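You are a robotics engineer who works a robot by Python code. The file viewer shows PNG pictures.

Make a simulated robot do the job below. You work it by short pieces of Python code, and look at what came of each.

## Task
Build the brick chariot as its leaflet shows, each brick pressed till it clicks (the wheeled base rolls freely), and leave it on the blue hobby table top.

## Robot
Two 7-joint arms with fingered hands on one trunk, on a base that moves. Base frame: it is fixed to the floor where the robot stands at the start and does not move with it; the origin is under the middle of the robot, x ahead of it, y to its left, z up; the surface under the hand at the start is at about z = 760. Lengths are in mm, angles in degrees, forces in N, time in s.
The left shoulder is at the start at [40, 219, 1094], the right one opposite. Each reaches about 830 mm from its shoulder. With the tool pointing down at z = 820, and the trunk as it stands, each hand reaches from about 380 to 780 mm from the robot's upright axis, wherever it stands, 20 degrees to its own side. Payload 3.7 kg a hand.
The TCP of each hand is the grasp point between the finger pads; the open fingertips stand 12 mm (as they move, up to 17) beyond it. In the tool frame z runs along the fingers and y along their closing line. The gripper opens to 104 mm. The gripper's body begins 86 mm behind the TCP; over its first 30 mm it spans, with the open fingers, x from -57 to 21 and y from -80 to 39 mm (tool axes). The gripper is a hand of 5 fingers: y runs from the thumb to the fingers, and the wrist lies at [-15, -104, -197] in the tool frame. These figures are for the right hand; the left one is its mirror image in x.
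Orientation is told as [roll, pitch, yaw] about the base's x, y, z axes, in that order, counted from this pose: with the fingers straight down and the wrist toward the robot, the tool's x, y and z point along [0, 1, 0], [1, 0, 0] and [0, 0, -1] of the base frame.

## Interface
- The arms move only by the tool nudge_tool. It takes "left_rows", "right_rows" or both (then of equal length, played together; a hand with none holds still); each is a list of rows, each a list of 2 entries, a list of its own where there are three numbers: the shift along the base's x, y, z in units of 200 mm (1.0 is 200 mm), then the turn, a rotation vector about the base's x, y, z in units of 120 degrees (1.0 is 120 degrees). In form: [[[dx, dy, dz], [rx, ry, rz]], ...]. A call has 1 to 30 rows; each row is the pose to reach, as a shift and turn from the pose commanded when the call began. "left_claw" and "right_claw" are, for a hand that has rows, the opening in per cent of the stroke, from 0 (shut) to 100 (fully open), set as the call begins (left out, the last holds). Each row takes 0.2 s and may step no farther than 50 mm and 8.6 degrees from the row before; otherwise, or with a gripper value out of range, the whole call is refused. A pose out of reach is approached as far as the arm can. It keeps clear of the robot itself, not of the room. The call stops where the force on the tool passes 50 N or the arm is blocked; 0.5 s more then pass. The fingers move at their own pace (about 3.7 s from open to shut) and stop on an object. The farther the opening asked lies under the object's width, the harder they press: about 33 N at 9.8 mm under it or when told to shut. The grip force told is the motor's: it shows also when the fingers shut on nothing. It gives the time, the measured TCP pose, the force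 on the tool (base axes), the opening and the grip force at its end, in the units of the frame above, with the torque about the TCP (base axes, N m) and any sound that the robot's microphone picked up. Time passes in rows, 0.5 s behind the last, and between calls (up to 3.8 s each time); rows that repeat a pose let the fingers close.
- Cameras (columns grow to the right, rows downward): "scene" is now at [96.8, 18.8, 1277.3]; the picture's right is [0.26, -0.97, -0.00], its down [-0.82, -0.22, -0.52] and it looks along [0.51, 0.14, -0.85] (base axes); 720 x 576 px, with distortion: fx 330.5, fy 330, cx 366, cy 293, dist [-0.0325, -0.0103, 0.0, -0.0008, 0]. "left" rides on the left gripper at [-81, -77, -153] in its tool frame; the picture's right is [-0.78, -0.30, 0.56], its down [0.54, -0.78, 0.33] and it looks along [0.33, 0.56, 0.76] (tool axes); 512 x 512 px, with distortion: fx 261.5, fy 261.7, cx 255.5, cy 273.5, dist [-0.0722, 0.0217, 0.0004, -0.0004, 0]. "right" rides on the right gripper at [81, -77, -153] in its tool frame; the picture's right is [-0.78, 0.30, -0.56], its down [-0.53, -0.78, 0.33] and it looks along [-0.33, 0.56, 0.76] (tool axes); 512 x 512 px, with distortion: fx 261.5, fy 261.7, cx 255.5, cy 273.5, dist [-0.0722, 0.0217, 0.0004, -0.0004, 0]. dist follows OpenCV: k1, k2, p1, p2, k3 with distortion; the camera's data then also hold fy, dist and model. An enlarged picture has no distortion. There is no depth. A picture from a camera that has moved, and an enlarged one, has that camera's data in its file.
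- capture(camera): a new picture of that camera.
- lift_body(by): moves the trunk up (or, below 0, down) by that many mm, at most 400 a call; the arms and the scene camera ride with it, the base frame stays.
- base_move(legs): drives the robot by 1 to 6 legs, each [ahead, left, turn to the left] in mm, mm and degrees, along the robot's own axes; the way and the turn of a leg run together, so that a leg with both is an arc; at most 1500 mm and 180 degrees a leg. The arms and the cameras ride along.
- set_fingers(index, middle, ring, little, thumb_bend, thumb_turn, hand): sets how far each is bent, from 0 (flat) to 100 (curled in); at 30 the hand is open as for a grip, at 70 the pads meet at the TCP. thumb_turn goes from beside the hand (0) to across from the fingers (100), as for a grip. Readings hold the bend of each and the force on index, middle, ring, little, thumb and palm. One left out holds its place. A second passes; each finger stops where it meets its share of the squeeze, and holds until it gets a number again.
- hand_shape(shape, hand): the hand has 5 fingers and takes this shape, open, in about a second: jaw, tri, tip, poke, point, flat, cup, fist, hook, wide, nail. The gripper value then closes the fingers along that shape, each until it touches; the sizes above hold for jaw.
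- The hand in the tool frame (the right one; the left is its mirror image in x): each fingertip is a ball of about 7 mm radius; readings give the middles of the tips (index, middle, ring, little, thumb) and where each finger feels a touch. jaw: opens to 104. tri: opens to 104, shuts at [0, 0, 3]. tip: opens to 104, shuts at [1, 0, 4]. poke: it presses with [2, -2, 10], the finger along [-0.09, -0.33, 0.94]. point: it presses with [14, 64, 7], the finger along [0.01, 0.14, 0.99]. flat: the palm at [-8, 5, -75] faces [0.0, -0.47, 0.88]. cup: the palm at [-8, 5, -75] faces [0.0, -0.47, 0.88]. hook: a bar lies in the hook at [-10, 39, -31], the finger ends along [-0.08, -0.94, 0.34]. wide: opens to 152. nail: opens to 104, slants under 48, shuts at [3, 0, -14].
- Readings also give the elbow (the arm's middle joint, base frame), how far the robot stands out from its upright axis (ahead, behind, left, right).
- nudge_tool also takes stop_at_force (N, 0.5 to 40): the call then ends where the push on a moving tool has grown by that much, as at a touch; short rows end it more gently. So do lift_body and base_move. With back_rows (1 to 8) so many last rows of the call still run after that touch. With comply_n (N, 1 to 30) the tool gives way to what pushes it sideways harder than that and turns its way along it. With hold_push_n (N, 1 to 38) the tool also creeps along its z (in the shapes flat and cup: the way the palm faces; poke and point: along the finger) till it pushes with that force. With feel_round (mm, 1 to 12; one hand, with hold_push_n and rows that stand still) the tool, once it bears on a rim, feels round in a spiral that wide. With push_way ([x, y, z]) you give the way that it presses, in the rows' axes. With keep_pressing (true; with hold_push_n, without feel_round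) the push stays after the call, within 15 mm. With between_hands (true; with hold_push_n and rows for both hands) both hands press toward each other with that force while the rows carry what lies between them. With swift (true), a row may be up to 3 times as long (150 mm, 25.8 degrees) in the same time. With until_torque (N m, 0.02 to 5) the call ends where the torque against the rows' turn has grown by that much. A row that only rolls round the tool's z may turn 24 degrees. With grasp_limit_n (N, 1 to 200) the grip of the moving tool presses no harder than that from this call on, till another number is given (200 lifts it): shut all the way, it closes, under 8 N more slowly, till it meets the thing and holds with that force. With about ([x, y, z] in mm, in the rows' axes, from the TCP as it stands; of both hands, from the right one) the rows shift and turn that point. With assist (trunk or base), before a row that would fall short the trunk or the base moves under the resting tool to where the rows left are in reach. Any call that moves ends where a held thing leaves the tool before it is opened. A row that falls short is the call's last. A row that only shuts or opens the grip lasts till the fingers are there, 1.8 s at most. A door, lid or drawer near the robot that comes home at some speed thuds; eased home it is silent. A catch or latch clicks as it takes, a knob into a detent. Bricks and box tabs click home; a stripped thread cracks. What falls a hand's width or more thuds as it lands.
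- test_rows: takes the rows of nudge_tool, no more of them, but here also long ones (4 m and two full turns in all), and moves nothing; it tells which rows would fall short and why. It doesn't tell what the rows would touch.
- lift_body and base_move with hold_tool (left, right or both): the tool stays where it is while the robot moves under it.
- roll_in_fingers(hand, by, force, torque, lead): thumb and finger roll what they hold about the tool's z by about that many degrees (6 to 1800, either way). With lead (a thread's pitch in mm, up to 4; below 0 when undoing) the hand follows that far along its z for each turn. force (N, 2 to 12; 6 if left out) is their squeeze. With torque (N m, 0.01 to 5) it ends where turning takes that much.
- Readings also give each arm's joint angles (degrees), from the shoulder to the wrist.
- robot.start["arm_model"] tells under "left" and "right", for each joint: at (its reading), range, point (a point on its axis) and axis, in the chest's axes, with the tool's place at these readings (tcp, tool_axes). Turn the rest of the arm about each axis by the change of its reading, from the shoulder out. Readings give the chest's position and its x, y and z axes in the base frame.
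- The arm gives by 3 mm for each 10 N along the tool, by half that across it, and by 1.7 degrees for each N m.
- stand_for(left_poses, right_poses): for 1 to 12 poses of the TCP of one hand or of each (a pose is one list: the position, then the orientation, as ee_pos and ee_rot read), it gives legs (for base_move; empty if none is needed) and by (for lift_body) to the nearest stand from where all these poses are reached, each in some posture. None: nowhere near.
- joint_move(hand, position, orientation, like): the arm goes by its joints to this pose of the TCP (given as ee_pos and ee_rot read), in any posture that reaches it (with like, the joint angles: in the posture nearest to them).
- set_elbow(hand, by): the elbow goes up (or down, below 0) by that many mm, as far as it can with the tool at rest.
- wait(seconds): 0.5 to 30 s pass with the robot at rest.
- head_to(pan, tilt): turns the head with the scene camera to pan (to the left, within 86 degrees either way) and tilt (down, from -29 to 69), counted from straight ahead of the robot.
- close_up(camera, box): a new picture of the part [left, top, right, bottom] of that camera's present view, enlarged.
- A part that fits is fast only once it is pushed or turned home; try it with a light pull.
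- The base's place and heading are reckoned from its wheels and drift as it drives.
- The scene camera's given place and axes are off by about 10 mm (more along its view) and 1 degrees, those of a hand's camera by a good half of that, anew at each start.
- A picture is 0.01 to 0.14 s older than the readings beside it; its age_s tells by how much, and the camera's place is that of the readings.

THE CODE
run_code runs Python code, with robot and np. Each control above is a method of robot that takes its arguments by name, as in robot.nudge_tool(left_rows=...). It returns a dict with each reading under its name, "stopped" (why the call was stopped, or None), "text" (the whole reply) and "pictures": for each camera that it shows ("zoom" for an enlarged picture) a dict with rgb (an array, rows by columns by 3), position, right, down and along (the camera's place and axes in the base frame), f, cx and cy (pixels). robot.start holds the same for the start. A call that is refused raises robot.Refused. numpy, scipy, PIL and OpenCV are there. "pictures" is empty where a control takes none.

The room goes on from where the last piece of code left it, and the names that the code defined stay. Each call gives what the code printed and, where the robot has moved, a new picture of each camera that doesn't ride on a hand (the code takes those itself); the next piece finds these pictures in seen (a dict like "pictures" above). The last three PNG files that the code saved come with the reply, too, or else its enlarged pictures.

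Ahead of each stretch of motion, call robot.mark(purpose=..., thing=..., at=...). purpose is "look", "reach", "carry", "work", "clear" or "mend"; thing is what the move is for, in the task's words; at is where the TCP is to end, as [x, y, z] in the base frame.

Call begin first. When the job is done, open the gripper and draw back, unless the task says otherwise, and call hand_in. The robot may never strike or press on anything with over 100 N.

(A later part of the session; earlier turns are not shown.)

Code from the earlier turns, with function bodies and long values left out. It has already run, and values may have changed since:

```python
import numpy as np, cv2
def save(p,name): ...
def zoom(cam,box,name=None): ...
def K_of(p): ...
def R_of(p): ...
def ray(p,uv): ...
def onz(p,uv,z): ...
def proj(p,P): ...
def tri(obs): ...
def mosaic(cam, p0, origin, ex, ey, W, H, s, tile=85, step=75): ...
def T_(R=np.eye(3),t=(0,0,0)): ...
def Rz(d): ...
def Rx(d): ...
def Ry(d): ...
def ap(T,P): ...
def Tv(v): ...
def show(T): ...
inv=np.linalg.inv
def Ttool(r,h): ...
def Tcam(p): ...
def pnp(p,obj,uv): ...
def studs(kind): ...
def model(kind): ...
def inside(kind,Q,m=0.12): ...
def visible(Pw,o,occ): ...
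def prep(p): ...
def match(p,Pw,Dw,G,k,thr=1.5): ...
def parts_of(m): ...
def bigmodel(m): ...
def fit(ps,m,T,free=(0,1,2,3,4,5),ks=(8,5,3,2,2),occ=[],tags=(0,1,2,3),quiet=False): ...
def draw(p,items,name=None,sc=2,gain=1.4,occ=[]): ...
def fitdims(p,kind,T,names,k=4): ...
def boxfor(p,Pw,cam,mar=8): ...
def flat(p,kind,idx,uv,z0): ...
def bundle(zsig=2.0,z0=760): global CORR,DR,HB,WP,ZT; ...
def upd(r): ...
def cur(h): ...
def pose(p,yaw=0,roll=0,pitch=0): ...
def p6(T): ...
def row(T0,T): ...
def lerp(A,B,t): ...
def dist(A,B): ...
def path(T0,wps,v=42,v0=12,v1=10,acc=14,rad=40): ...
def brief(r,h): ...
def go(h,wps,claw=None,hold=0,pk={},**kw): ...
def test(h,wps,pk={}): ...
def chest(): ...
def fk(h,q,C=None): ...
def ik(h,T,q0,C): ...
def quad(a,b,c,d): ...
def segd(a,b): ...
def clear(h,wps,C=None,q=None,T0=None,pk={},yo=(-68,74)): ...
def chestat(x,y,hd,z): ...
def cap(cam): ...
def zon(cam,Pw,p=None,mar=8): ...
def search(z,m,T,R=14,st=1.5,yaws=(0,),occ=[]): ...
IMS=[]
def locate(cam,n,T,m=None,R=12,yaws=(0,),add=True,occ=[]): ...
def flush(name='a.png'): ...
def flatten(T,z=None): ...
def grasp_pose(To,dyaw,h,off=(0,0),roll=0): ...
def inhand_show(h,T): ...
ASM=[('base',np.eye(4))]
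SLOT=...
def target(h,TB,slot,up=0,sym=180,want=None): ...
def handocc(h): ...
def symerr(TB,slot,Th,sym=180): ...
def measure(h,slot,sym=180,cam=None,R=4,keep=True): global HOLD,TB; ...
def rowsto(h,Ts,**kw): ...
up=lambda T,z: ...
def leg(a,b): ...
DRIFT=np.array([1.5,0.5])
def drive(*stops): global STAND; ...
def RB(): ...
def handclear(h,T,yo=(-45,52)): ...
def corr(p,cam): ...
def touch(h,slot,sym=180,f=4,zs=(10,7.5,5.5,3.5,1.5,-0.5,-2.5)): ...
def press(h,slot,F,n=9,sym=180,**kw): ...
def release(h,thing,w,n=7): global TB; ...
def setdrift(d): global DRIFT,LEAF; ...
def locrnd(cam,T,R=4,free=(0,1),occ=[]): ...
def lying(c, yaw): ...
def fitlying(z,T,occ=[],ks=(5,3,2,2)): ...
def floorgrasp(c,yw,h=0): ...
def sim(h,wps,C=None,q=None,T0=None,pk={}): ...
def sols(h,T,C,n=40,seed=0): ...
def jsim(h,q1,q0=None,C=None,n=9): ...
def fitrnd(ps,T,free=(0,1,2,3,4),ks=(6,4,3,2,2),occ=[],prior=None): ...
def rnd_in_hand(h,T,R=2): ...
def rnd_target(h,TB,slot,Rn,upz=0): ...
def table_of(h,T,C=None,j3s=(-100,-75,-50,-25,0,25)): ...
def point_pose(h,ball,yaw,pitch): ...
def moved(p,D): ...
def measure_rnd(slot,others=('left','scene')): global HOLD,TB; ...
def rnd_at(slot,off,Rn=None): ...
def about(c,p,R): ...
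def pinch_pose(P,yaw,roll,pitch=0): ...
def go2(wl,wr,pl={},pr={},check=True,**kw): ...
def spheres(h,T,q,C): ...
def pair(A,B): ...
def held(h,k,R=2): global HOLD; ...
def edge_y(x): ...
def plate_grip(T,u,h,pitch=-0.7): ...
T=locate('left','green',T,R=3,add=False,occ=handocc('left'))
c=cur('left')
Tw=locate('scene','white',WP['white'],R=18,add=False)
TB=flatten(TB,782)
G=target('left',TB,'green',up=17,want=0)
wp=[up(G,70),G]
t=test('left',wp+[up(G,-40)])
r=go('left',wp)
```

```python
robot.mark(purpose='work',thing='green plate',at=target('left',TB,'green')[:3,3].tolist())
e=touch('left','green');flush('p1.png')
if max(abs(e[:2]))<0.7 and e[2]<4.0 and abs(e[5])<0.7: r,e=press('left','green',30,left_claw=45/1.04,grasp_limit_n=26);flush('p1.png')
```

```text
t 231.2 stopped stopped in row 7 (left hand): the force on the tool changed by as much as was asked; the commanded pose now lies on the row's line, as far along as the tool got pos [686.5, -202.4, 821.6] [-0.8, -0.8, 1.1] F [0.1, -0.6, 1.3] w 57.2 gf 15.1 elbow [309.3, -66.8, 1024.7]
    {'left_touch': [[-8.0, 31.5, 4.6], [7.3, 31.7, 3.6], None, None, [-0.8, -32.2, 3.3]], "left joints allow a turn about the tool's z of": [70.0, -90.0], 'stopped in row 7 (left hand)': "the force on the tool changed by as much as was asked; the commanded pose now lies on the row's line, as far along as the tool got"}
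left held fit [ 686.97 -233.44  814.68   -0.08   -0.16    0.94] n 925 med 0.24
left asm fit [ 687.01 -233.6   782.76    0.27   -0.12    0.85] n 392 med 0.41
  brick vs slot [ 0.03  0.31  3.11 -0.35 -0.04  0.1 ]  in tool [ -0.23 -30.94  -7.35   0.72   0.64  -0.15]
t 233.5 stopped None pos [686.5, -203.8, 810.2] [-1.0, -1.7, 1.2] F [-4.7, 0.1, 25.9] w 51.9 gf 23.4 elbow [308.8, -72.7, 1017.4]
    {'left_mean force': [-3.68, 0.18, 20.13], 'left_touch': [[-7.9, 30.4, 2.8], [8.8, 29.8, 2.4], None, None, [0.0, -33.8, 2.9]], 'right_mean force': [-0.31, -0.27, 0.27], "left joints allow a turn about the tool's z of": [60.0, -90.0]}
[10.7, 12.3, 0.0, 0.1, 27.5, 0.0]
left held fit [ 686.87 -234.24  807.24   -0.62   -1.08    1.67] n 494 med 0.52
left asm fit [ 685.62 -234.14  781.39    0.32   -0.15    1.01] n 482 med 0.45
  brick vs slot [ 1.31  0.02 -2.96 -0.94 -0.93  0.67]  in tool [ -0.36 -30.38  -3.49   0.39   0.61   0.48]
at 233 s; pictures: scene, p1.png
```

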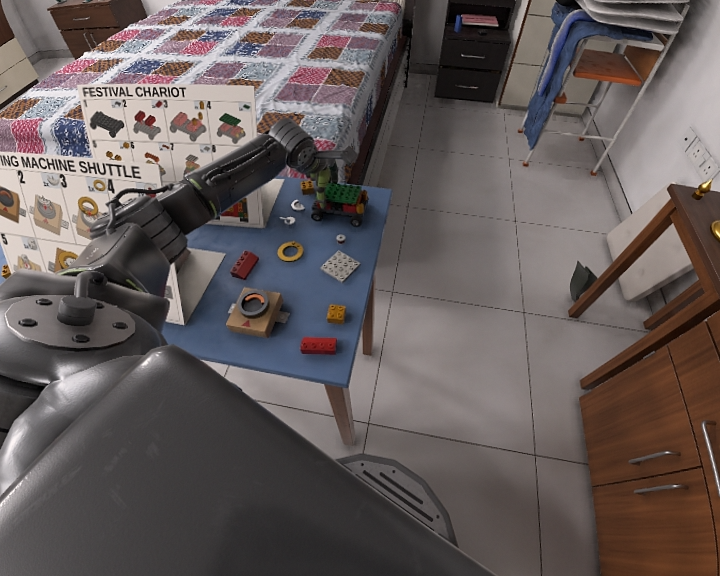

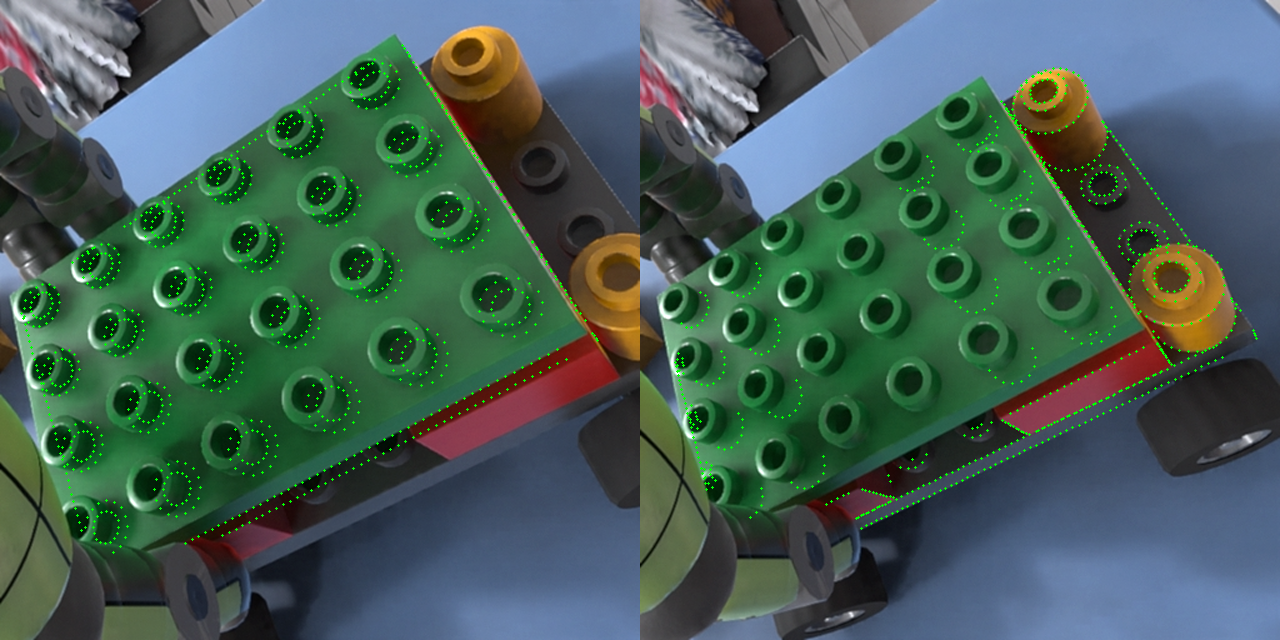

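```python
def seat(cam,slot,z0=3,Th=None):
    global TB
    k=SLOT[slot][0];oc=handocc('left')+handocc('right');Th=up(TB@SLOT[slot][1],z0) if Th is None else Th
    Tb=locate(cam,'asm',TB,m=ASM,R=4,add=False,occ=oc+[(k,Th)]);IMS.pop()
    Th=locate(cam,'piece',Tb@inv(TB)@Th,m=k,R=2.25,add=False,occ=oc);e=show(symerr(Tb,slot,Th));print('  piece vs slot',e)
    if cam!='scene': TB=Tb
    return Th,e
seat('scene','green');Th,e=seat('left','green');flush('p1.png')
```

```text
scene asm fit [ 687.02 -233.68  782.18   -0.14    0.36    0.95] n 461 med 0.28
scene piece fit [ 685.53 -233.96  816.48   -1.91    4.41    1.1 ] n 679 med 0.15
  piece vs slot [-1.7  -0.35  5.49 -1.77  4.05  0.16]
left asm fit [ 685.59 -234.07  781.42    0.48   -0.06    1.06] n 398 med 0.48
left piece fit [ 684.44 -234.93  814.35   -1.25    0.47    0.91] n 593 med 0.70
  piece vs slot [-1.13 -0.56  4.14 -1.73  0.53 -0.16]
at 233 s; pictures: p1.png
```

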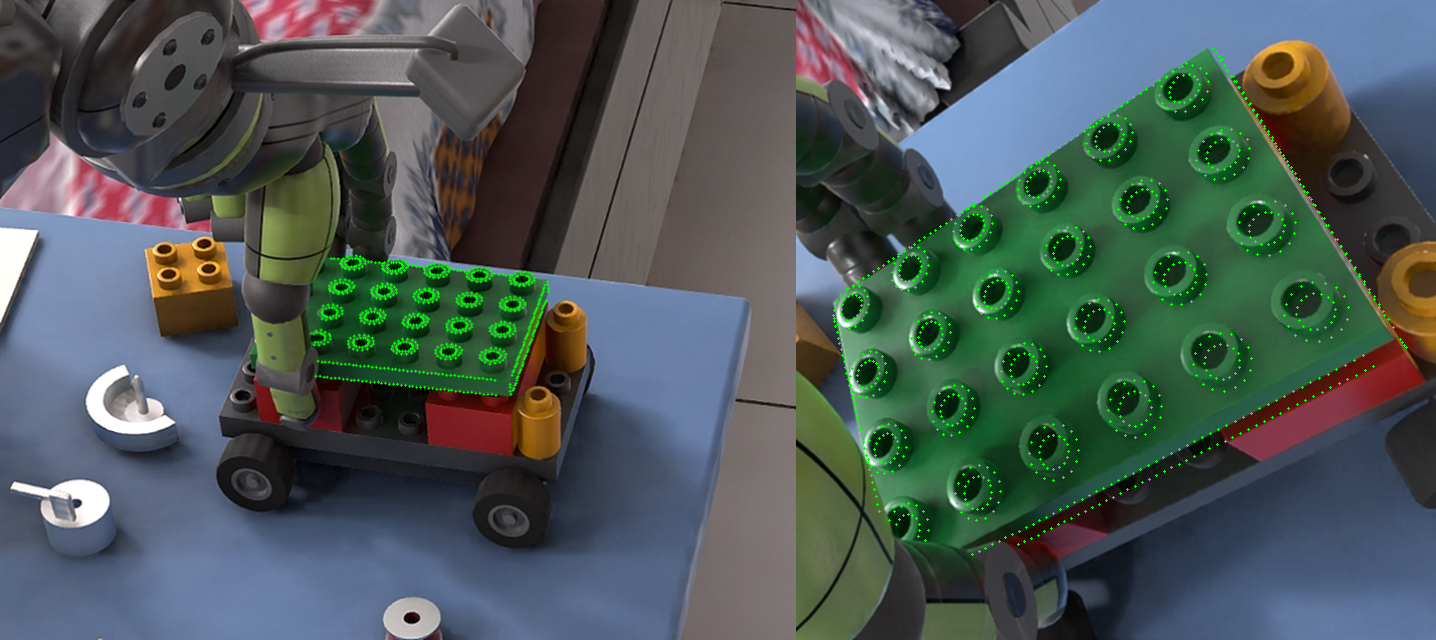

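```python
Th,e=seat('left','green',Th=TB@SLOT['green'][1]@Tv(np.array([-1,-.3,5,-1.8,4,0])));IMS.clear()
robot.mark(purpose='mend',thing='green plate',at=cur('left')[:3,3].tolist())
r=rowsto('left',[cur('left')]*7,hold_push_n=1.5)
r=go('left',[],claw=72,hold=2)
Th,e=seat('left','green');seat('scene','green');flush('p1.png')
```

```text
left asm fit [ 685.63 -233.89  781.26    0.6    -0.09    1.13] n 354 med 0.40
left piece fit [ 685.49 -234.12  814.18   -1.64    4.27    1.11] n 911 med 0.24
  piece vs slot [-0.09  0.11  4.12 -2.24  4.35 -0.06]
t 235.3 stopped None pos [687.1, -201.8, 813.7] [-0.7, -0.8, 1.2] F [-0.6, -0.8, 1.8] w 52.3 gf 24.4 elbow [306.5, -71.0, 1021.4]
    {'left_mean force': [0.21, -0.1, 7.36], 'left_touch': [[-7.7, 30.1, 4.5], [9.4, 30.8, 3.0], None, None, [0.4, -32.7, 3.3]], 'right_mean force': [0.18, -0.14, -0.01], "left joints allow a turn about the tool's z of": [60.0, -90.0]}
t 236.9 stopped None pos [686.2, -201.6, 811.1] [-0.8, -0.6, 1.2] F [-0.5, 0.4, 0.3] w 74.1 gf 0.0 elbow [307.7, -68.4, 1019.2]
    {'left_mean force': [0.48, -0.1, 0.49], 'right_mean force': [-0.02, -0.07, -0.16], "left joints allow a turn about the tool's z of": [60.0, -90.0]}
left asm fit [ 686.8  -231.65  782.07    0.52   -0.24    1.12] n 341 med 0.38
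left piece fit [ 685.25 -232.81  815.52   -1.71    0.77    0.98] n 613 med 0.59
  piece vs slot [-1.43 -0.83  4.66 -2.23  1.02 -0.14]
scene asm fit [ 687.15 -231.67  782.01   -0.11    0.36    1.  ] n 464 med 0.27
scene piece fit [ 663.27 -239.38  832.86   -2.77   -0.25   -0.1 ] n 540 med 0.60
  piece vs slot [-24.33  -7.39  21.89  -2.66  -0.6   -1.1 ]
at 237 s; pictures: scene, p1.png
```

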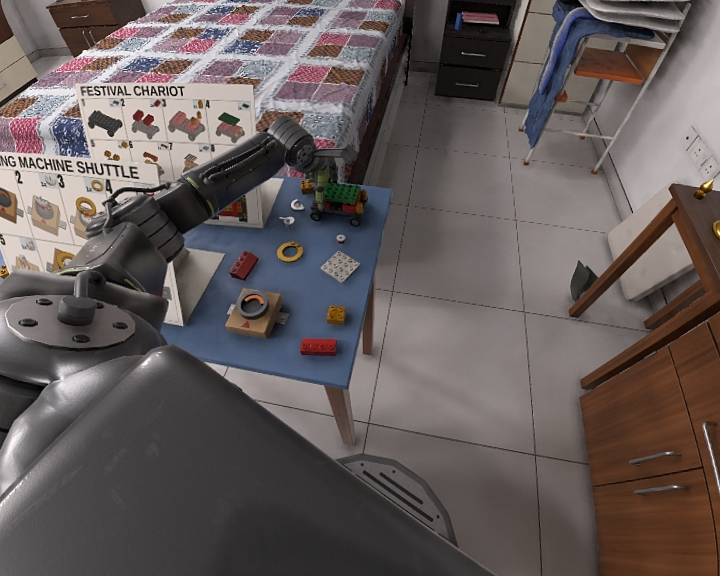

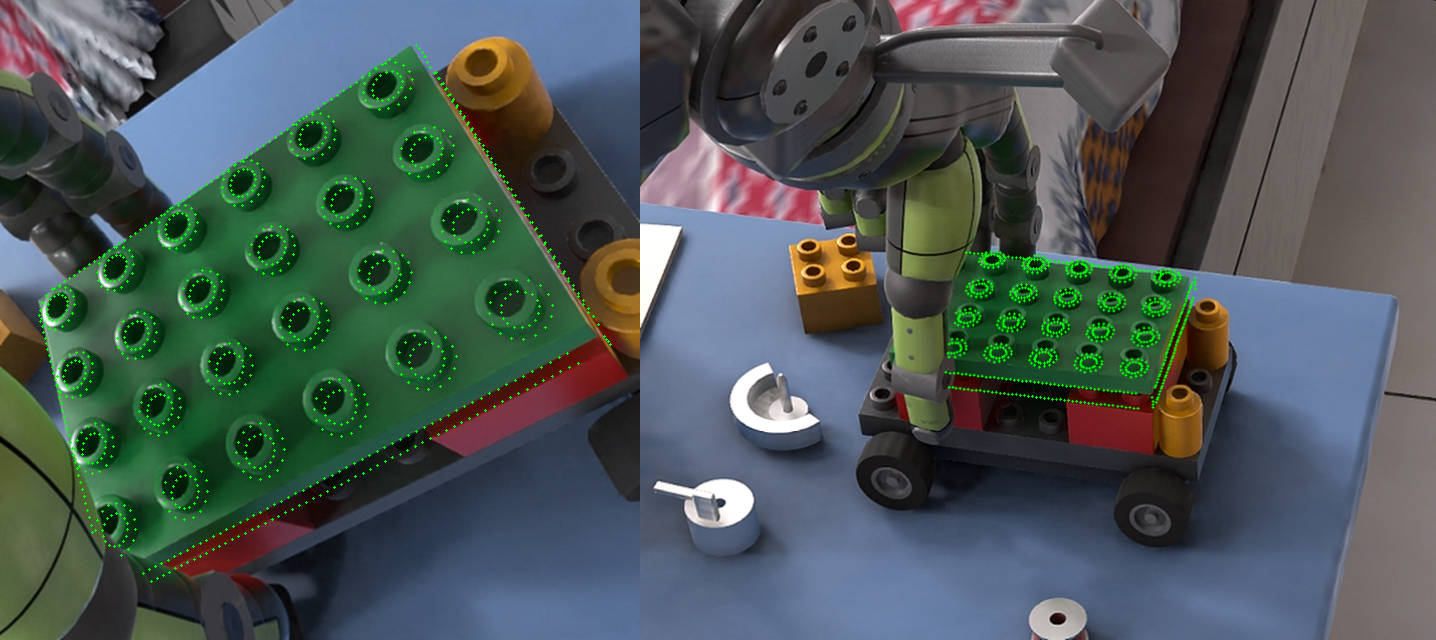

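```python
Th,e=seat('left','green',Th=TB@SLOT['green'][1]@Tv(np.array([-.1,.1,4.2,-2.2,4.3,0])));IMS.clear()
TB=flatten(TB);c=cur('left')
def poke_pose(h,P,yaw=0):
    T=pose((0,0,0),yaw);T[:3,3]=np.array(P)-T[:3,:3]@[-2 if h=='left' else 2,-1,10];return T
G=poke_pose('left',ap(TB,(0,-32,35.2)),1)
robot.mark(purpose='work',thing='green plate',at=G[:3,3].tolist())
r=go('left',[up(c,42),up(G,30)],pk=dict(v=22,v0=8,v1=8,acc=8,rad=14))
r=upd(robot.hand_shape(shape='poke',hand='left'));print(r['left_fingertips'])
Th,e=seat('left','green',Th=Th);flush('p1.png');print('tip in base',ap(inv(TB)@cur('left'),r['left_fingertips'][0]))
```

```text
left asm fit [ 686.55 -231.63  782.52    1.08    0.14    1.29] n 427 med 0.39
left piece fit [ 686.68 -231.81  814.87   -1.76    4.29    1.06] n 931 med 0.22
  piece vs slot [ 0.05  0.43  3.55 -2.84  4.15 -0.31]
t 238.6 stopped None pos [688.6, -262.6, 858.1] [0.2, -0.4, 1.3] F [-0.5, 0.0, 0.5] w 74.2 gf 0.0 elbow [331.4, -97.8, 1024.1]
    {"left joints allow a turn about the tool's z of": [70.0, -90.0]}
[[-1.7, 3.2, 4.2], [9.1, -3.5, -42.1], [25.5, -6.4, -52.8], [37.8, -7.9, -56.2], [-11.4, 0.3, -37.8]]
left asm fit [ 686.45 -232.24  782.12    0.13    0.11    0.92] n 446 med 0.33
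left piece fit [ 686.46 -232.11  814.71   -1.68    4.06    1.01] n 428 med 0.27
  piece vs slot [-0.05  0.2   3.79 -1.81  3.95  0.08]
tip in base [  4.77 -31.6   71.78]
at 240 s; pictures: scene, p1.png
```

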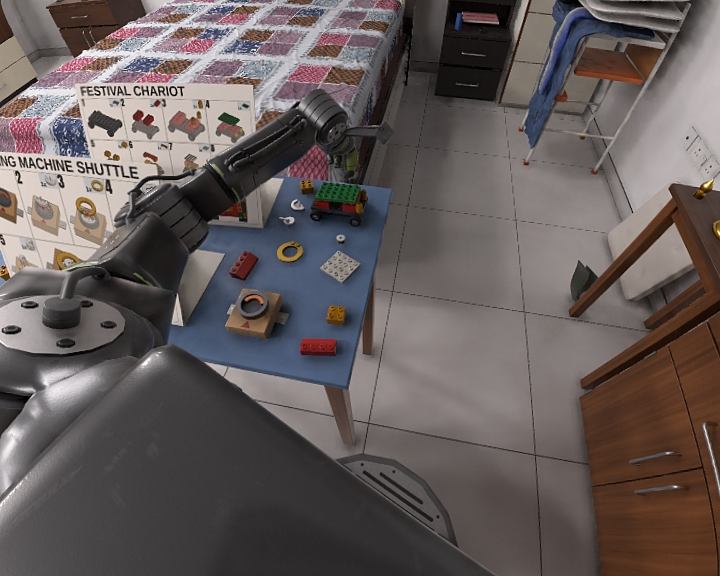

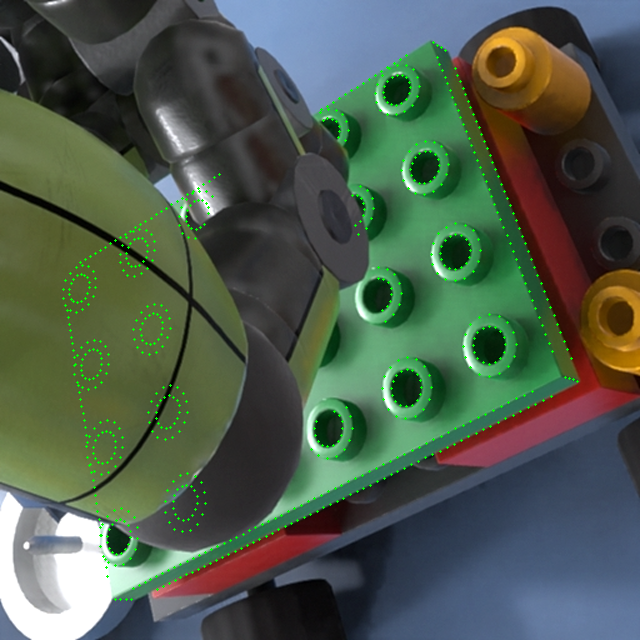

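```python
def poke_pose(h,P,yaw=0):
    T=pose((0,0,0),yaw);T[:3,3]=np.array(P)-T[:3,:3]@[-1.7 if h=='left' else 1.7,3,13];return T
TB=flatten(TB);G=poke_pose('left',ap(TB,(-0.5,-32,35.2)),1)
r=rowsto('left',[up(G,z) for z in (22,17,12,8,5,2.5,0,-2,-4)],stop_at_force=6)
Th,e=seat('left','green',Th=TB@SLOT['green'][1]@Tv(np.array([0,0,2.8,-1,1.5,0])));flush('p1.png');print('tip in base',ap(inv(TB)@cur('left'),r['left_fingertips'][0]))
```

```text
t 242.9 stopped stopped in row 9 (left hand): the force on the tool changed by as much as was asked; the commanded pose now lies on the row's line, as far along as the tool got pos [683.4, -263.9, 832.7] [0.1, 0.3, 0.9] F [-0.6, 0.4, 2.1] w 0.1 gf 0.2 elbow [326.3, -98.3, 1016.0]
    {'left_touch': [[-3.4, 1.6, 9.2], None, None, None, None], "left joints allow a turn about the tool's z of": [70.0, -90.0], 'stopped in row 9 (left hand)': "the force on the tool changed by as much as was asked; the commanded pose now lies on the row's line, as far along as the tool got"}
left asm fit [ 686.29 -234.01  783.32    0.6    -0.06    1.03] n 394 med 0.37
left piece fit [ 686.2  -234.13  814.42   -0.64    1.7     1.16] n 227 med 0.21
  piece vs slot [-0.06  0.2   2.3  -1.23  1.77  0.11]
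tip in base [ -4.1  -31.94  47.32]
at 243 s; pictures: scene, p1.png
```

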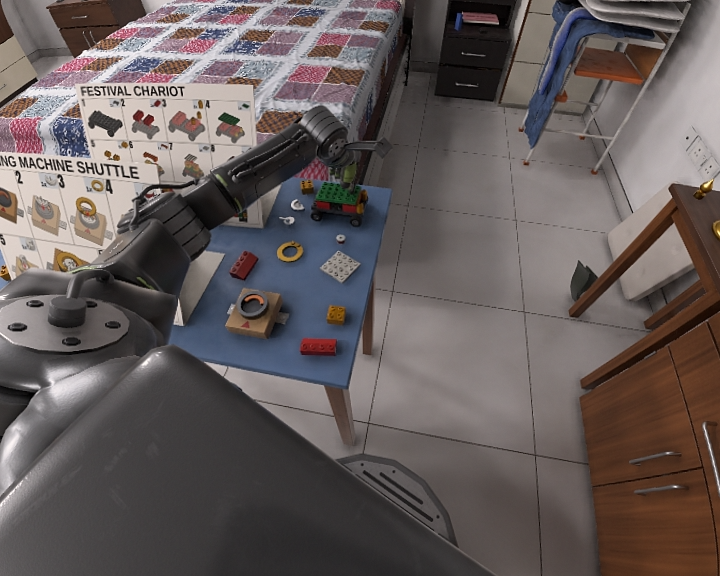

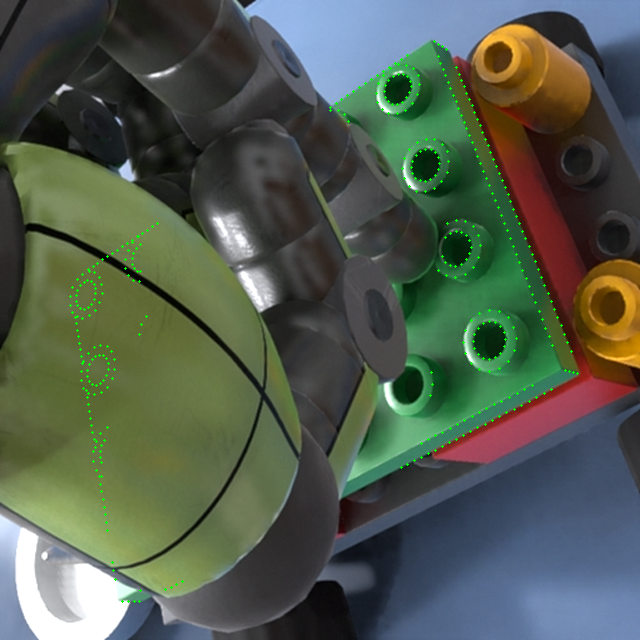

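```python
c=T_(t=(1.5,0,0))@cur('left')
r=rowsto('left',[c]*10,hold_push_n=32,push_way=[0,0,-1]);print(r['left_fingertips'][0],r['left_finger forces'])
seat('scene','green',Th=TB@SLOT['green'][1]@Tv(np.array([0,0,1,0,.5,0])))
Th,e=seat('left','green',Th=TB@SLOT['green'][1]@Tv(np.array([0,0,1,0,.5,0])));flush('p1.png');print('tip in base',ap(inv(TB)@cur('left'),r['left_fingertips'][0]))
```

```text
t 245.4 stopped None pos [688.7, -265.9, 827.1] [-1.0, -1.1, 0.8] F [0.5, 0.4, 32.2] w 0.1 gf 0.0 elbow [327.6, -104.6, 1011.9]
    {'left_mean force': [2.22, -0.09, 25.77], 'left_touch': [[-6.0, -2.0, 8.5], None, None, None, None], 'right_mean force': [-0.06, -0.22, 0.03], "left joints allow a turn about the tool's z of": [70.0, -80.0]}
[-2.5, -4.3, 0.5] [32.4, 0.0, 0.0, 0.0, 0.0, 0.0]
scene asm fit [ 686.35 -236.58  782.91    0.04    0.33    1.09] n 533 med 0.32
scene piece fit [ 685.68 -236.7   813.55    1.86    0.05    0.96] n 735 med 0.20
  piece vs slot [-0.85 -0.09  1.84  1.83 -0.29 -0.12]
left asm fit [ 687.4  -237.    782.45    0.14   -0.11    0.95] n 374 med 0.34
left piece fit [ 687.37 -236.94  812.41    2.01    0.01    1.01] n 236 med 0.23
  piece vs slot [0.02 0.13 1.15 1.87 0.11 0.06]
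tip in base [ -3.4  -31.31  44.19]
at 246 s; pictures: scene, p1.png
```

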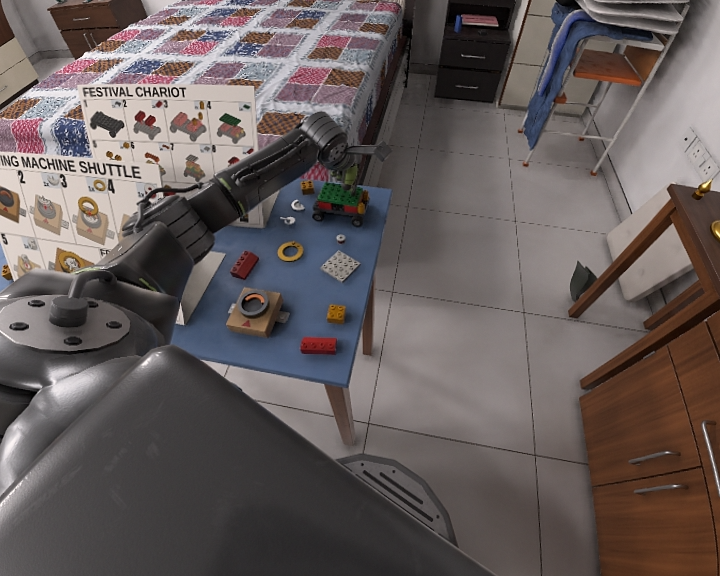

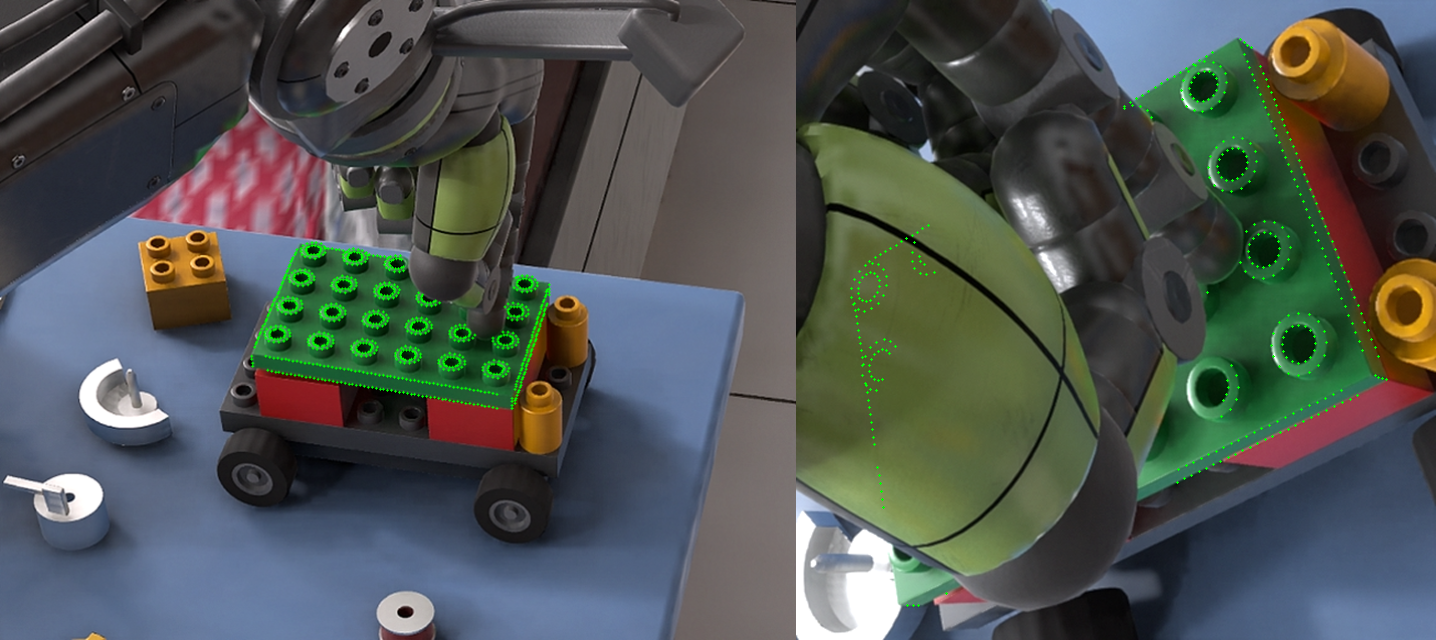

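```python
r=rowsto('left',[cur('left')]*7,hold_push_n=1,push_way=[0,0,-1])
Th,e=seat('left','green',Th=TB@SLOT['green'][1]@Tv(e));IMS.clear()
TB=flatten(TB);G=poke_pose('left',ap(TB,(1,32,35.2)),1);c=cur('left')
robot.mark(purpose='work',thing='green plate',at=G[:3,3].tolist())
r=go('left',[up(c,22),up(G,24),up(G,12)],pk=dict(v=18,v0=4,v1=5,acc=6,rad=10))
Th,e=seat('left','green',Th=TB@SLOT['green'][1]@Tv(e));IMS.clear()
TB=flatten(TB);G=poke_pose('left',ap(TB,(1,32,35.2)),1)
r=rowsto('left',[up(G,z) for z in (9,6,3.5,1,-1.5,-4)],stop_at_force=4)
r=rowsto('left',[cur('left')]*10,hold_push_n=33,push_way=[0,0,-1])
seat('scene','green',z0=0.3);Th,e=seat('left','green',z0=0.3);flush('p1.png');print('tip in base',ap(inv(TB)@cur('left'),r['left_fingertips'][0]))
```

```text
t 247.4 stopped None pos [683.5, -262.3, 831.3] [0.1, 0.4, 0.9] F [-0.8, 0.2, 3.1] w 0.1 gf 0.1 elbow [327.9, -104.6, 1012.0]
    {'left_mean force': [-3.38, -0.24, 9.81], 'left_touch': [[0.0, 15.6, 9.8], None, None, None, None], 'right_mean force': [0.16, -0.01, -0.23], "left joints allow a turn about the tool's z of": [70.0, -90.0]}
left asm fit [ 689.68 -235.92  783.17   -0.44    0.42    1.63] n 176 med 0.44
left piece fit [ 688.46 -238.94  813.92    0.81    1.89    3.41] n 183 med 0.49
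  piece vs slot [-1.53 -3.22  1.91  1.23  1.46  1.8 ]
t 249.6 stopped None pos [688.1, -202.6, 842.6] [0.1, 0.1, 0.7] F [0.2, 0.3, 0.4] w 0.1 gf 0.1 elbow [313.5, -72.3, 1030.2]
    {"left joints allow a turn about the tool's z of": [70.0, -90.0]}
left asm fit [ 691.36 -230.67  781.99    0.7    -0.3     5.37] n 294 med 0.30
left piece fit [ 691.17 -230.9   812.45    2.07    0.22    5.2 ] n 812 med 0.26
  piece vs slot [-0.05  0.17  1.66  1.38  0.52 -0.17]
t 251.6 stopped stopped in row 6 (left hand): the force on the tool changed by as much as was asked; the commanded pose now lies on the row's line, as far along as the tool got pos [686.9, -194.8, 830.9] [0.0, 0.0, 1.4] F [-0.5, -0.7, -0.2] w 0.1 gf 0.0 elbow [310.4, -71.1, 1025.2]
    {'left_touch': [[-3.9, 0.4, 9.2], None, None, None, None], "left joints allow a turn about the tool's z of": [70.0, -90.0], 'stopped in row 6 (left hand)': "the force on the tool changed by as much as was asked; the commanded pose now lies on the row's line, as far along as the tool got"}
t 253.9 stopped None pos [690.2, -198.3, 827.2] [-0.9, -2.0, 1.4] F [2.6, 0.3, 33.6] w 0.1 gf 0.0 elbow [304.4, -72.9, 1020.6]
    {'left_mean force': [1.62, 0.16, 23.62], 'left_touch': [[-6.3, -0.8, 9.6], None, None, None, None], 'right_mean force': [-0.09, -0.22, 0.14], "left joints allow a turn about the tool's z of": [60.0, -90.0]}
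scene asm fit [ 690.5  -233.13  783.27    0.06    0.4     5.39] n 544 med 0.30
scene piece fit [ 690.44 -233.21  812.36   -0.27   -0.01    5.35] n 787 med 0.15
  piece vs slot [-0.27 -0.05  0.29 -0.33 -0.42 -0.04]
left asm fit [ 690.82 -232.83  782.2     0.56    0.      5.41] n 452 med 0.41
left piece fit [ 690.73 -233.04  811.11   -0.05    0.03    5.34] n 819 med 0.26
  piece vs slot [-0.11  0.08  0.11 -0.61  0.02 -0.07]
tip in base [-0.13 31.71 42.75]
at 254 s; pictures: scene, p1.png
```

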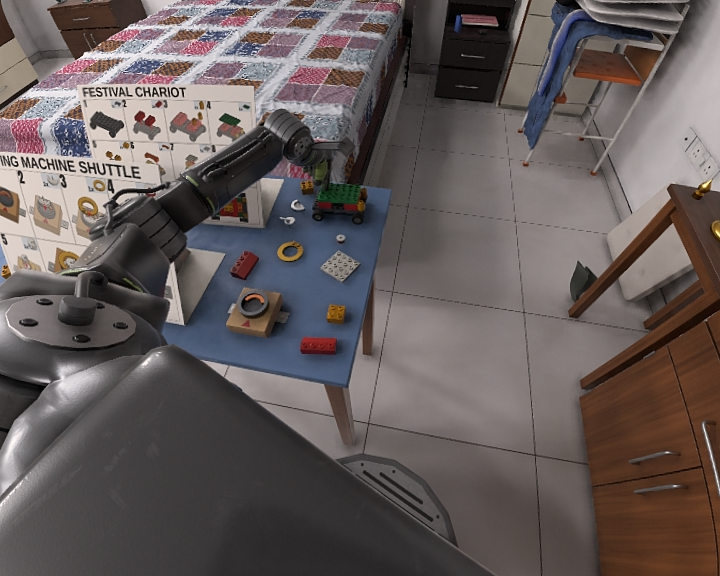

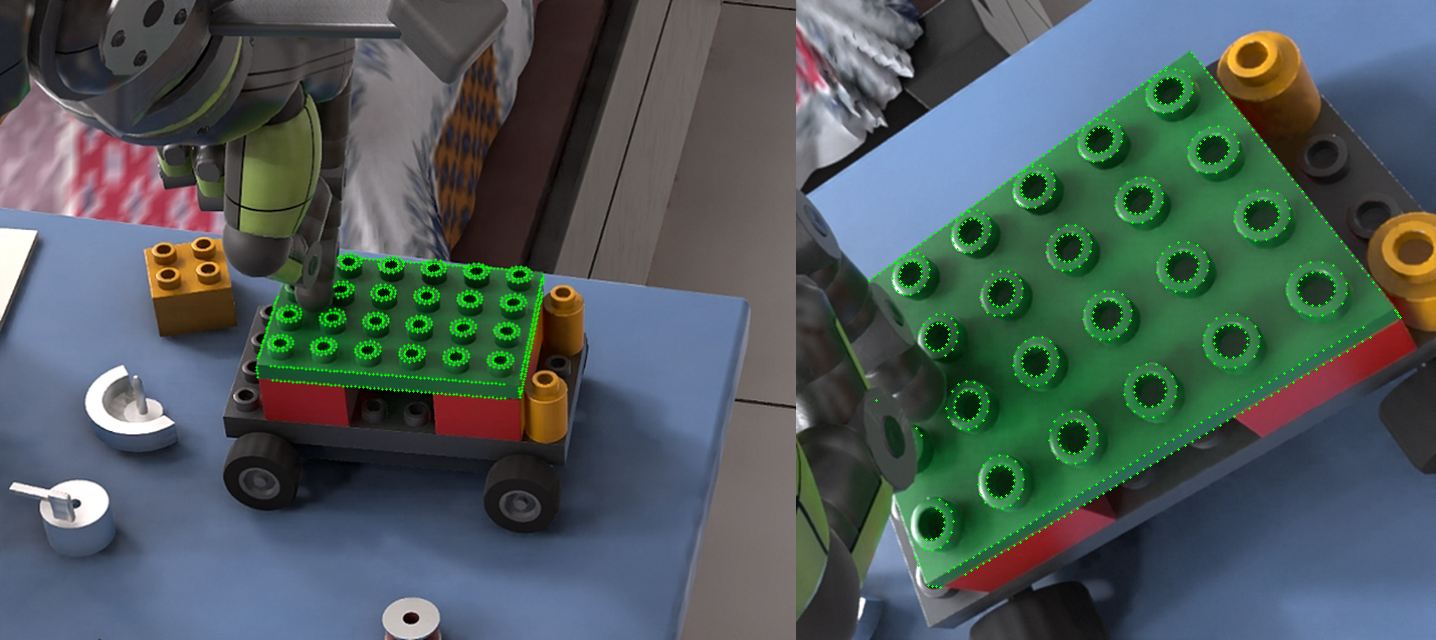

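```python
print(r['text'][-400:])
c=cur('left');r=rowsto('left',[T_(t=(-0.12*z,0,z))@c for z in np.arange(2,25,2.)]+[T_(t=(-3,0,z))@c for z in (28,34,42)]);print(r['left_fingertips'][0])
def asm(cam,extra=[],R=6,yaws=(-3,-1.5,0,1.5,3),occ=None):
    return locate(cam,'asm',TB,m=ASM+[SLOT[s] for s in extra],R=R,yaws=yaws,add=False,occ=handocc('left')+handocc('right')+(occ or []))
TB=asm('left',['green']);Th,e=seat('left','green',z0=0.3);flush('p1.png');print('tip in base',ap(inv(TB)@cur('left'),r['left_fingertips'][0]))
```

```text
-96.0, 56.6]
right_elbow: [27.1, -969.9, 1168.4]
left joints allow a turn about the tool's z of: [60.0, -90.0]
trunk travel left (down, up): [-392.0, 79.0]
robot x, y, heading: [-27.1, -448.3, -20.7]
stands out: [627.0, 351.0, 552.0, 545.0]
chest position: [-30.6, -448.0, 1155.5]
chest axes: [[0.9362, -0.3515, 0.0017], [0.3515, 0.9362, 0.0025], [-0.0025, -0.0017, 1.0]]
head pan, tilt: [32.0, 55.0]
t 257.4 stopped None pos [683.1, -196.9, 843.4] [-0.1, 0.1, 1.3] F [1.1, 0.0, -0.3] w 0.1 gf 0.1 elbow [306.7, -67.9, 1028.7]
    {"left joints allow a turn about the tool's z of": [70.0, -90.0]}
[-2.2, 1.4, 3.1]
left asm fit [ 693.19 -228.5   782.19   -0.24    0.21    2.8 ] n 1298 med 0.29
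left asm fit [ 693.28 -228.54  781.75    0.08    0.43    2.9 ] n 464 med 0.41
left piece fit [ 693.32 -228.34  810.89   -0.1     0.2     2.92] n 836 med 0.26
  piece vs slot [-0.16  0.24  0.34 -0.18 -0.23  0.02]
tip in base [-7.67 29.95 58.46]
at 257 s; pictures: scene, p1.png
```

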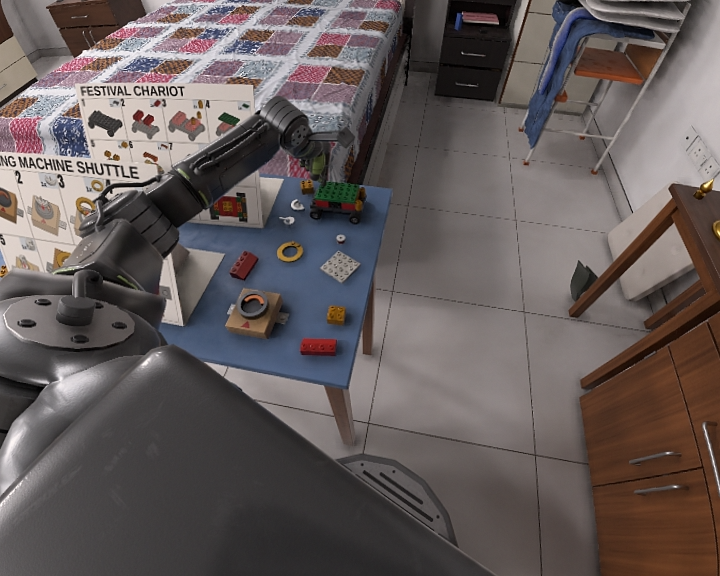

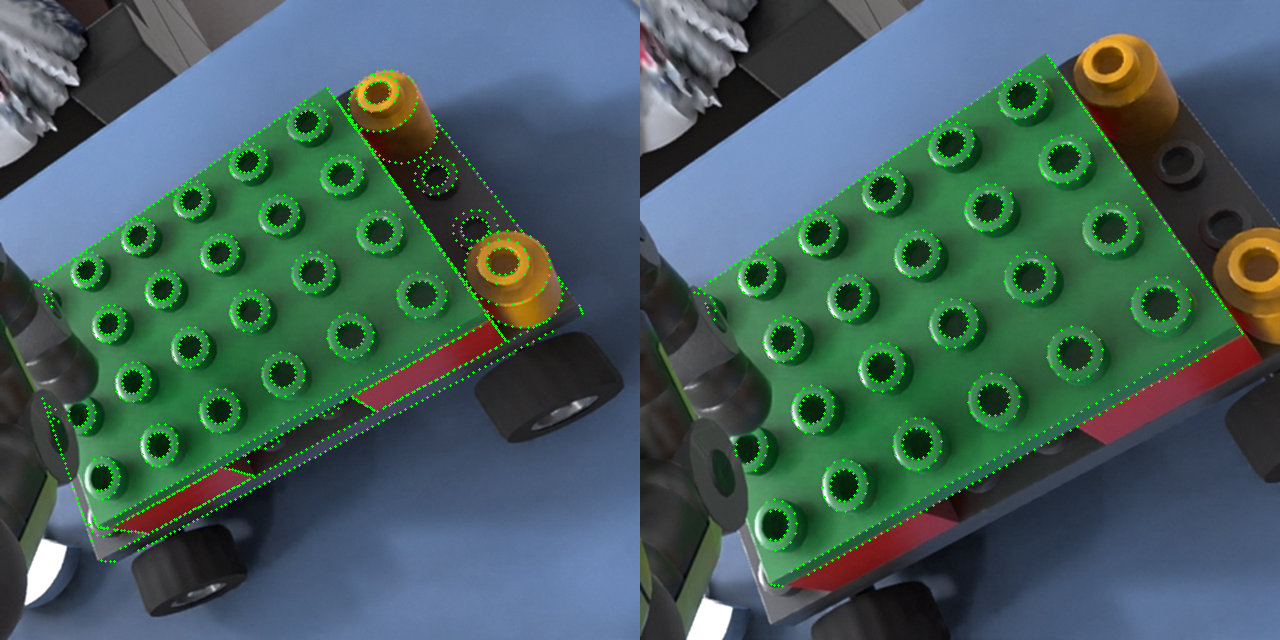

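```python
TB=flatten(TB,782);G=poke_pose('left',ap(TB,(1,-16,35.2)),1.3)
robot.mark(purpose='work',thing='green plate',at=G[:3,3].tolist())
r=go('left',[up(G,14),up(G,10)],pk=dict(v=16,v0=8,v1=4,acc=6,rad=3))
TB=flatten(asm('left',['green'],R=3,yaws=(0,)));IMS.clear();G=poke_pose('left',ap(TB,(1,-16,35.2)),1.3)
r=rowsto('left',[up(G,z) for z in (7,4,1.5,-1,-3.5)],stop_at_force=4)
r=rowsto('left',[cur('left')]*11,hold_push_n=37,push_way=[0,0,-1])
TB=asm('left',['green']);IMS.clear()
seat('scene','green',z0=0.1);Th,e=seat('left','green',z0=0.1);flush('p1.png');print('tip in base',ap(inv(TB)@cur('left'),r['left_fingertips'][0]))
```

```text
t 258.8 stopped None pos [691.2, -241.7, 840.1] [-0.1, 0.1, 1.3] F [-0.2, -0.9, 0.5] w 0.1 gf 0.0 elbow [324.2, -95.2, 1016.6]
    {"left joints allow a turn about the tool's z of": [70.0, -90.0]}
left asm fit [ 692.6  -227.66  782.35   -0.04    0.12    2.82] n 833 med 0.28
t 260.3 stopped None pos [691.5, -242.5, 828.8] [-0.1, 0.0, 1.3] F [2.3, 0.7, 1.4] w 0.1 gf 0.0 elbow [321.8, -99.1, 1012.4]
    {'left_touch': [[-4.4, 0.2, 9.8], None, None, None, None], "left joints allow a turn about the tool's z of": [70.0, -80.0]}
t 263.0 stopped None pos [696.1, -246.7, 826.0] [-1.3, -2.1, 1.2] F [-1.4, 0.8, 37.9] w 0.1 gf 0.1 elbow [321.7, -102.0, 1009.0]
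    {'left_mean force': [1.75, 0.12, 29.02], 'left_touch': [[-6.4, -0.9, 8.9], None, None, None, None], 'right_mean force': [0.04, 0.0, -0.01], "left joints allow a turn about the tool's z of": [60.0, -80.0], 'heard': 'click'}
left asm fit [ 694.05 -233.6   781.36   -0.05   -0.13    2.81] n 776 med 0.28
scene asm fit [ 692.73 -232.57  782.97    0.09    0.32    2.98] n 531 med 0.28
scene piece fit [ 692.82 -232.58  811.72    0.02   -0.04    2.83] n 724 med 0.17
  piece vs slot [-0.07  0.03 -0.05 -0.07 -0.36 -0.14]
left asm fit [ 694.03 -233.66  781.57   -0.03   -0.14    2.76] n 411 med 0.33
left piece fit [ 693.86 -233.63  810.28    0.04    0.07    2.89] n 367 med 0.23
  piece vs slot [-0.1   0.02 -0.09  0.08  0.22  0.12]
tip in base [ -1.64 -16.22  41.68]
at 263 s; pictures: scene, p1.png
```

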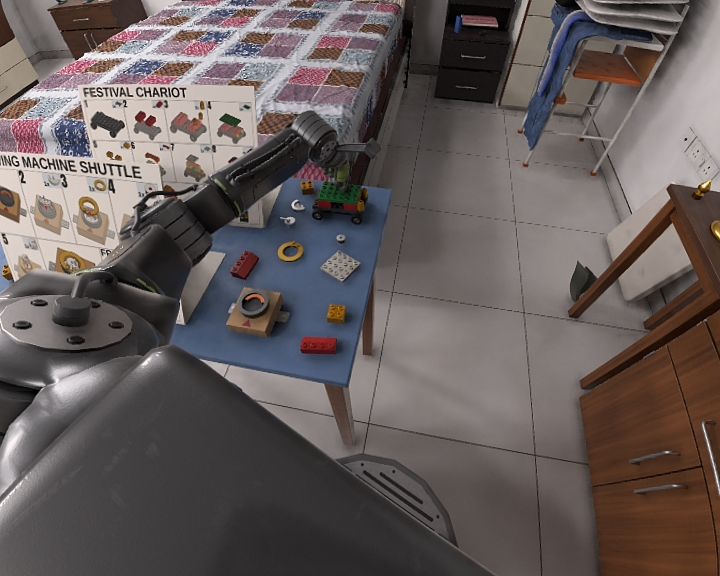

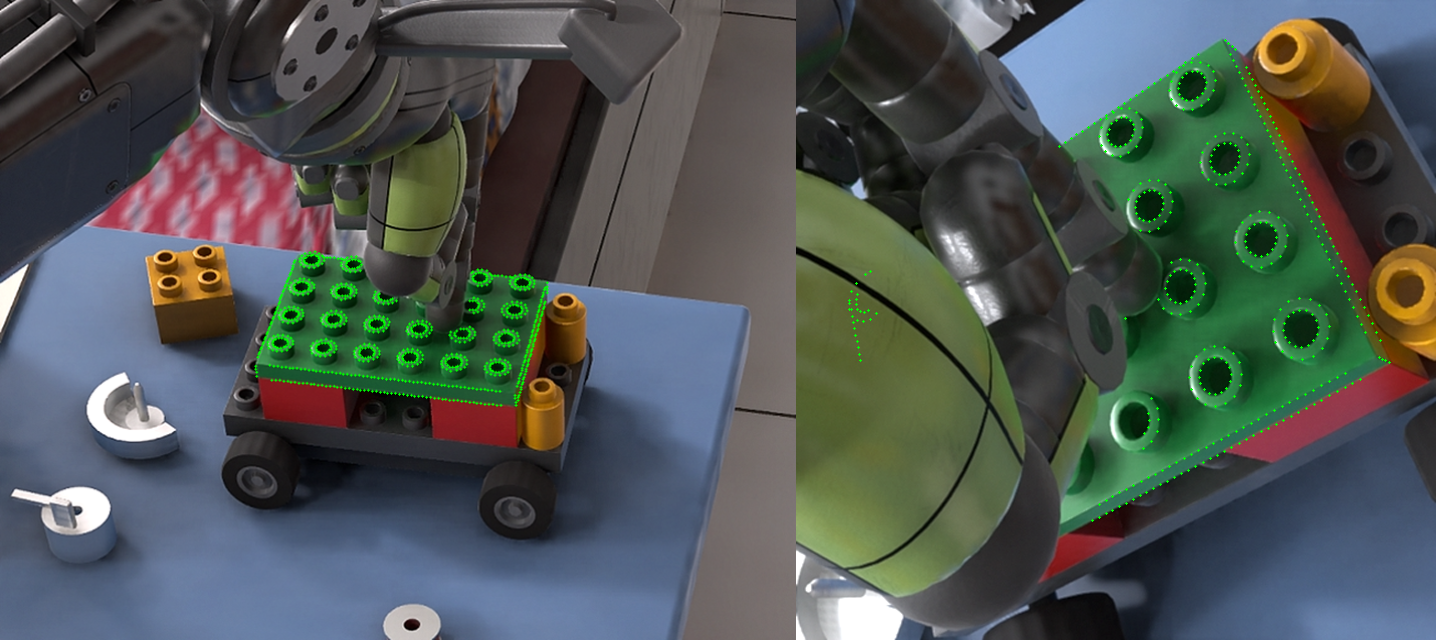

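```python
ASM.append(SLOT['green'])
def unpoke(h,F,then=[]):
    c=cur(h);n=F*0.72;Ts=[T_(t=(-0.1*z,0,z))@c for z in np.arange(2.5,n+1,2.5)];Ts+=path(Ts[-1],[up(Ts[-1],30)]+then,v0=4,acc=7,rad=15)
    return rowsto(h,Ts)
Ty=locate('scene','y1',T_(t=np.r_[DRIFT,0])@WP['y1'],R=8,add=False);G=grasp_pose(flatten(Ty,ZT),0,18)
wp=[up(G,85)];clear('left',[up(cur('left'),50)]+wp+[G]);t=test('left',[up(cur('left'),50)]+wp+[up(G,22)])
robot.mark(purpose='reach',thing='yellow 2x2 brick',at=G[:3,3].tolist())
r=unpoke('left',37,[up(G,85+24)])
r=upd(robot.hand_shape(shape='tri',hand='left'))
TB=asm('scene');Ty=locate('left','y1',flatten(Ty,ZT),R=6,add=False,occ=handocc('left'));flush('p1.png');L7=cap('left');save(L7,'p2.png')
```

```text
scene y1 fit [ 747.22 -125.64  761.28    0.11   -0.11   25.01] n 212 med 0.15
{'fing': 72, 'thumb': 72, 'body': 21, 'cam': 145, 'upper': 74, 'fore': 63, 'ik': 0} q [ 57.  38. -38.  28.  31. -49.  36.] elbow [ 358. -162. 1032.] wrist [ 646. -156.  975.]
8 rows: every row is in reach
left fingertips at the last pose, as now bent (base frame): [[741.0, -126.0, 771.0], [738.0, -115.0, 820.0], [728.0, -102.0, 828.0], [722.0, -92.0, 835.0], [744.0, -129.0, 814.0]]
t 267.6 stopped None pos [741.8, -120.0, 860.3] [1.5, 1.8, 24.9] F [-0.7, -0.1, 0.1] w 0.1 gf 0.1 elbow [349.2, -123.3, 1048.9]
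    {"left joints allow a turn about the tool's z of": [40.0, -30.0]}
scene asm fit [ 697.48 -226.61  782.77    0.06   -0.02    5.21] n 1449 med 0.19
left y1 fit [ 748.3  -123.37  759.46    0.6    -0.5    24.9 ] n 238 med 0.27
at 269 s; pictures: scene, p2.png
```

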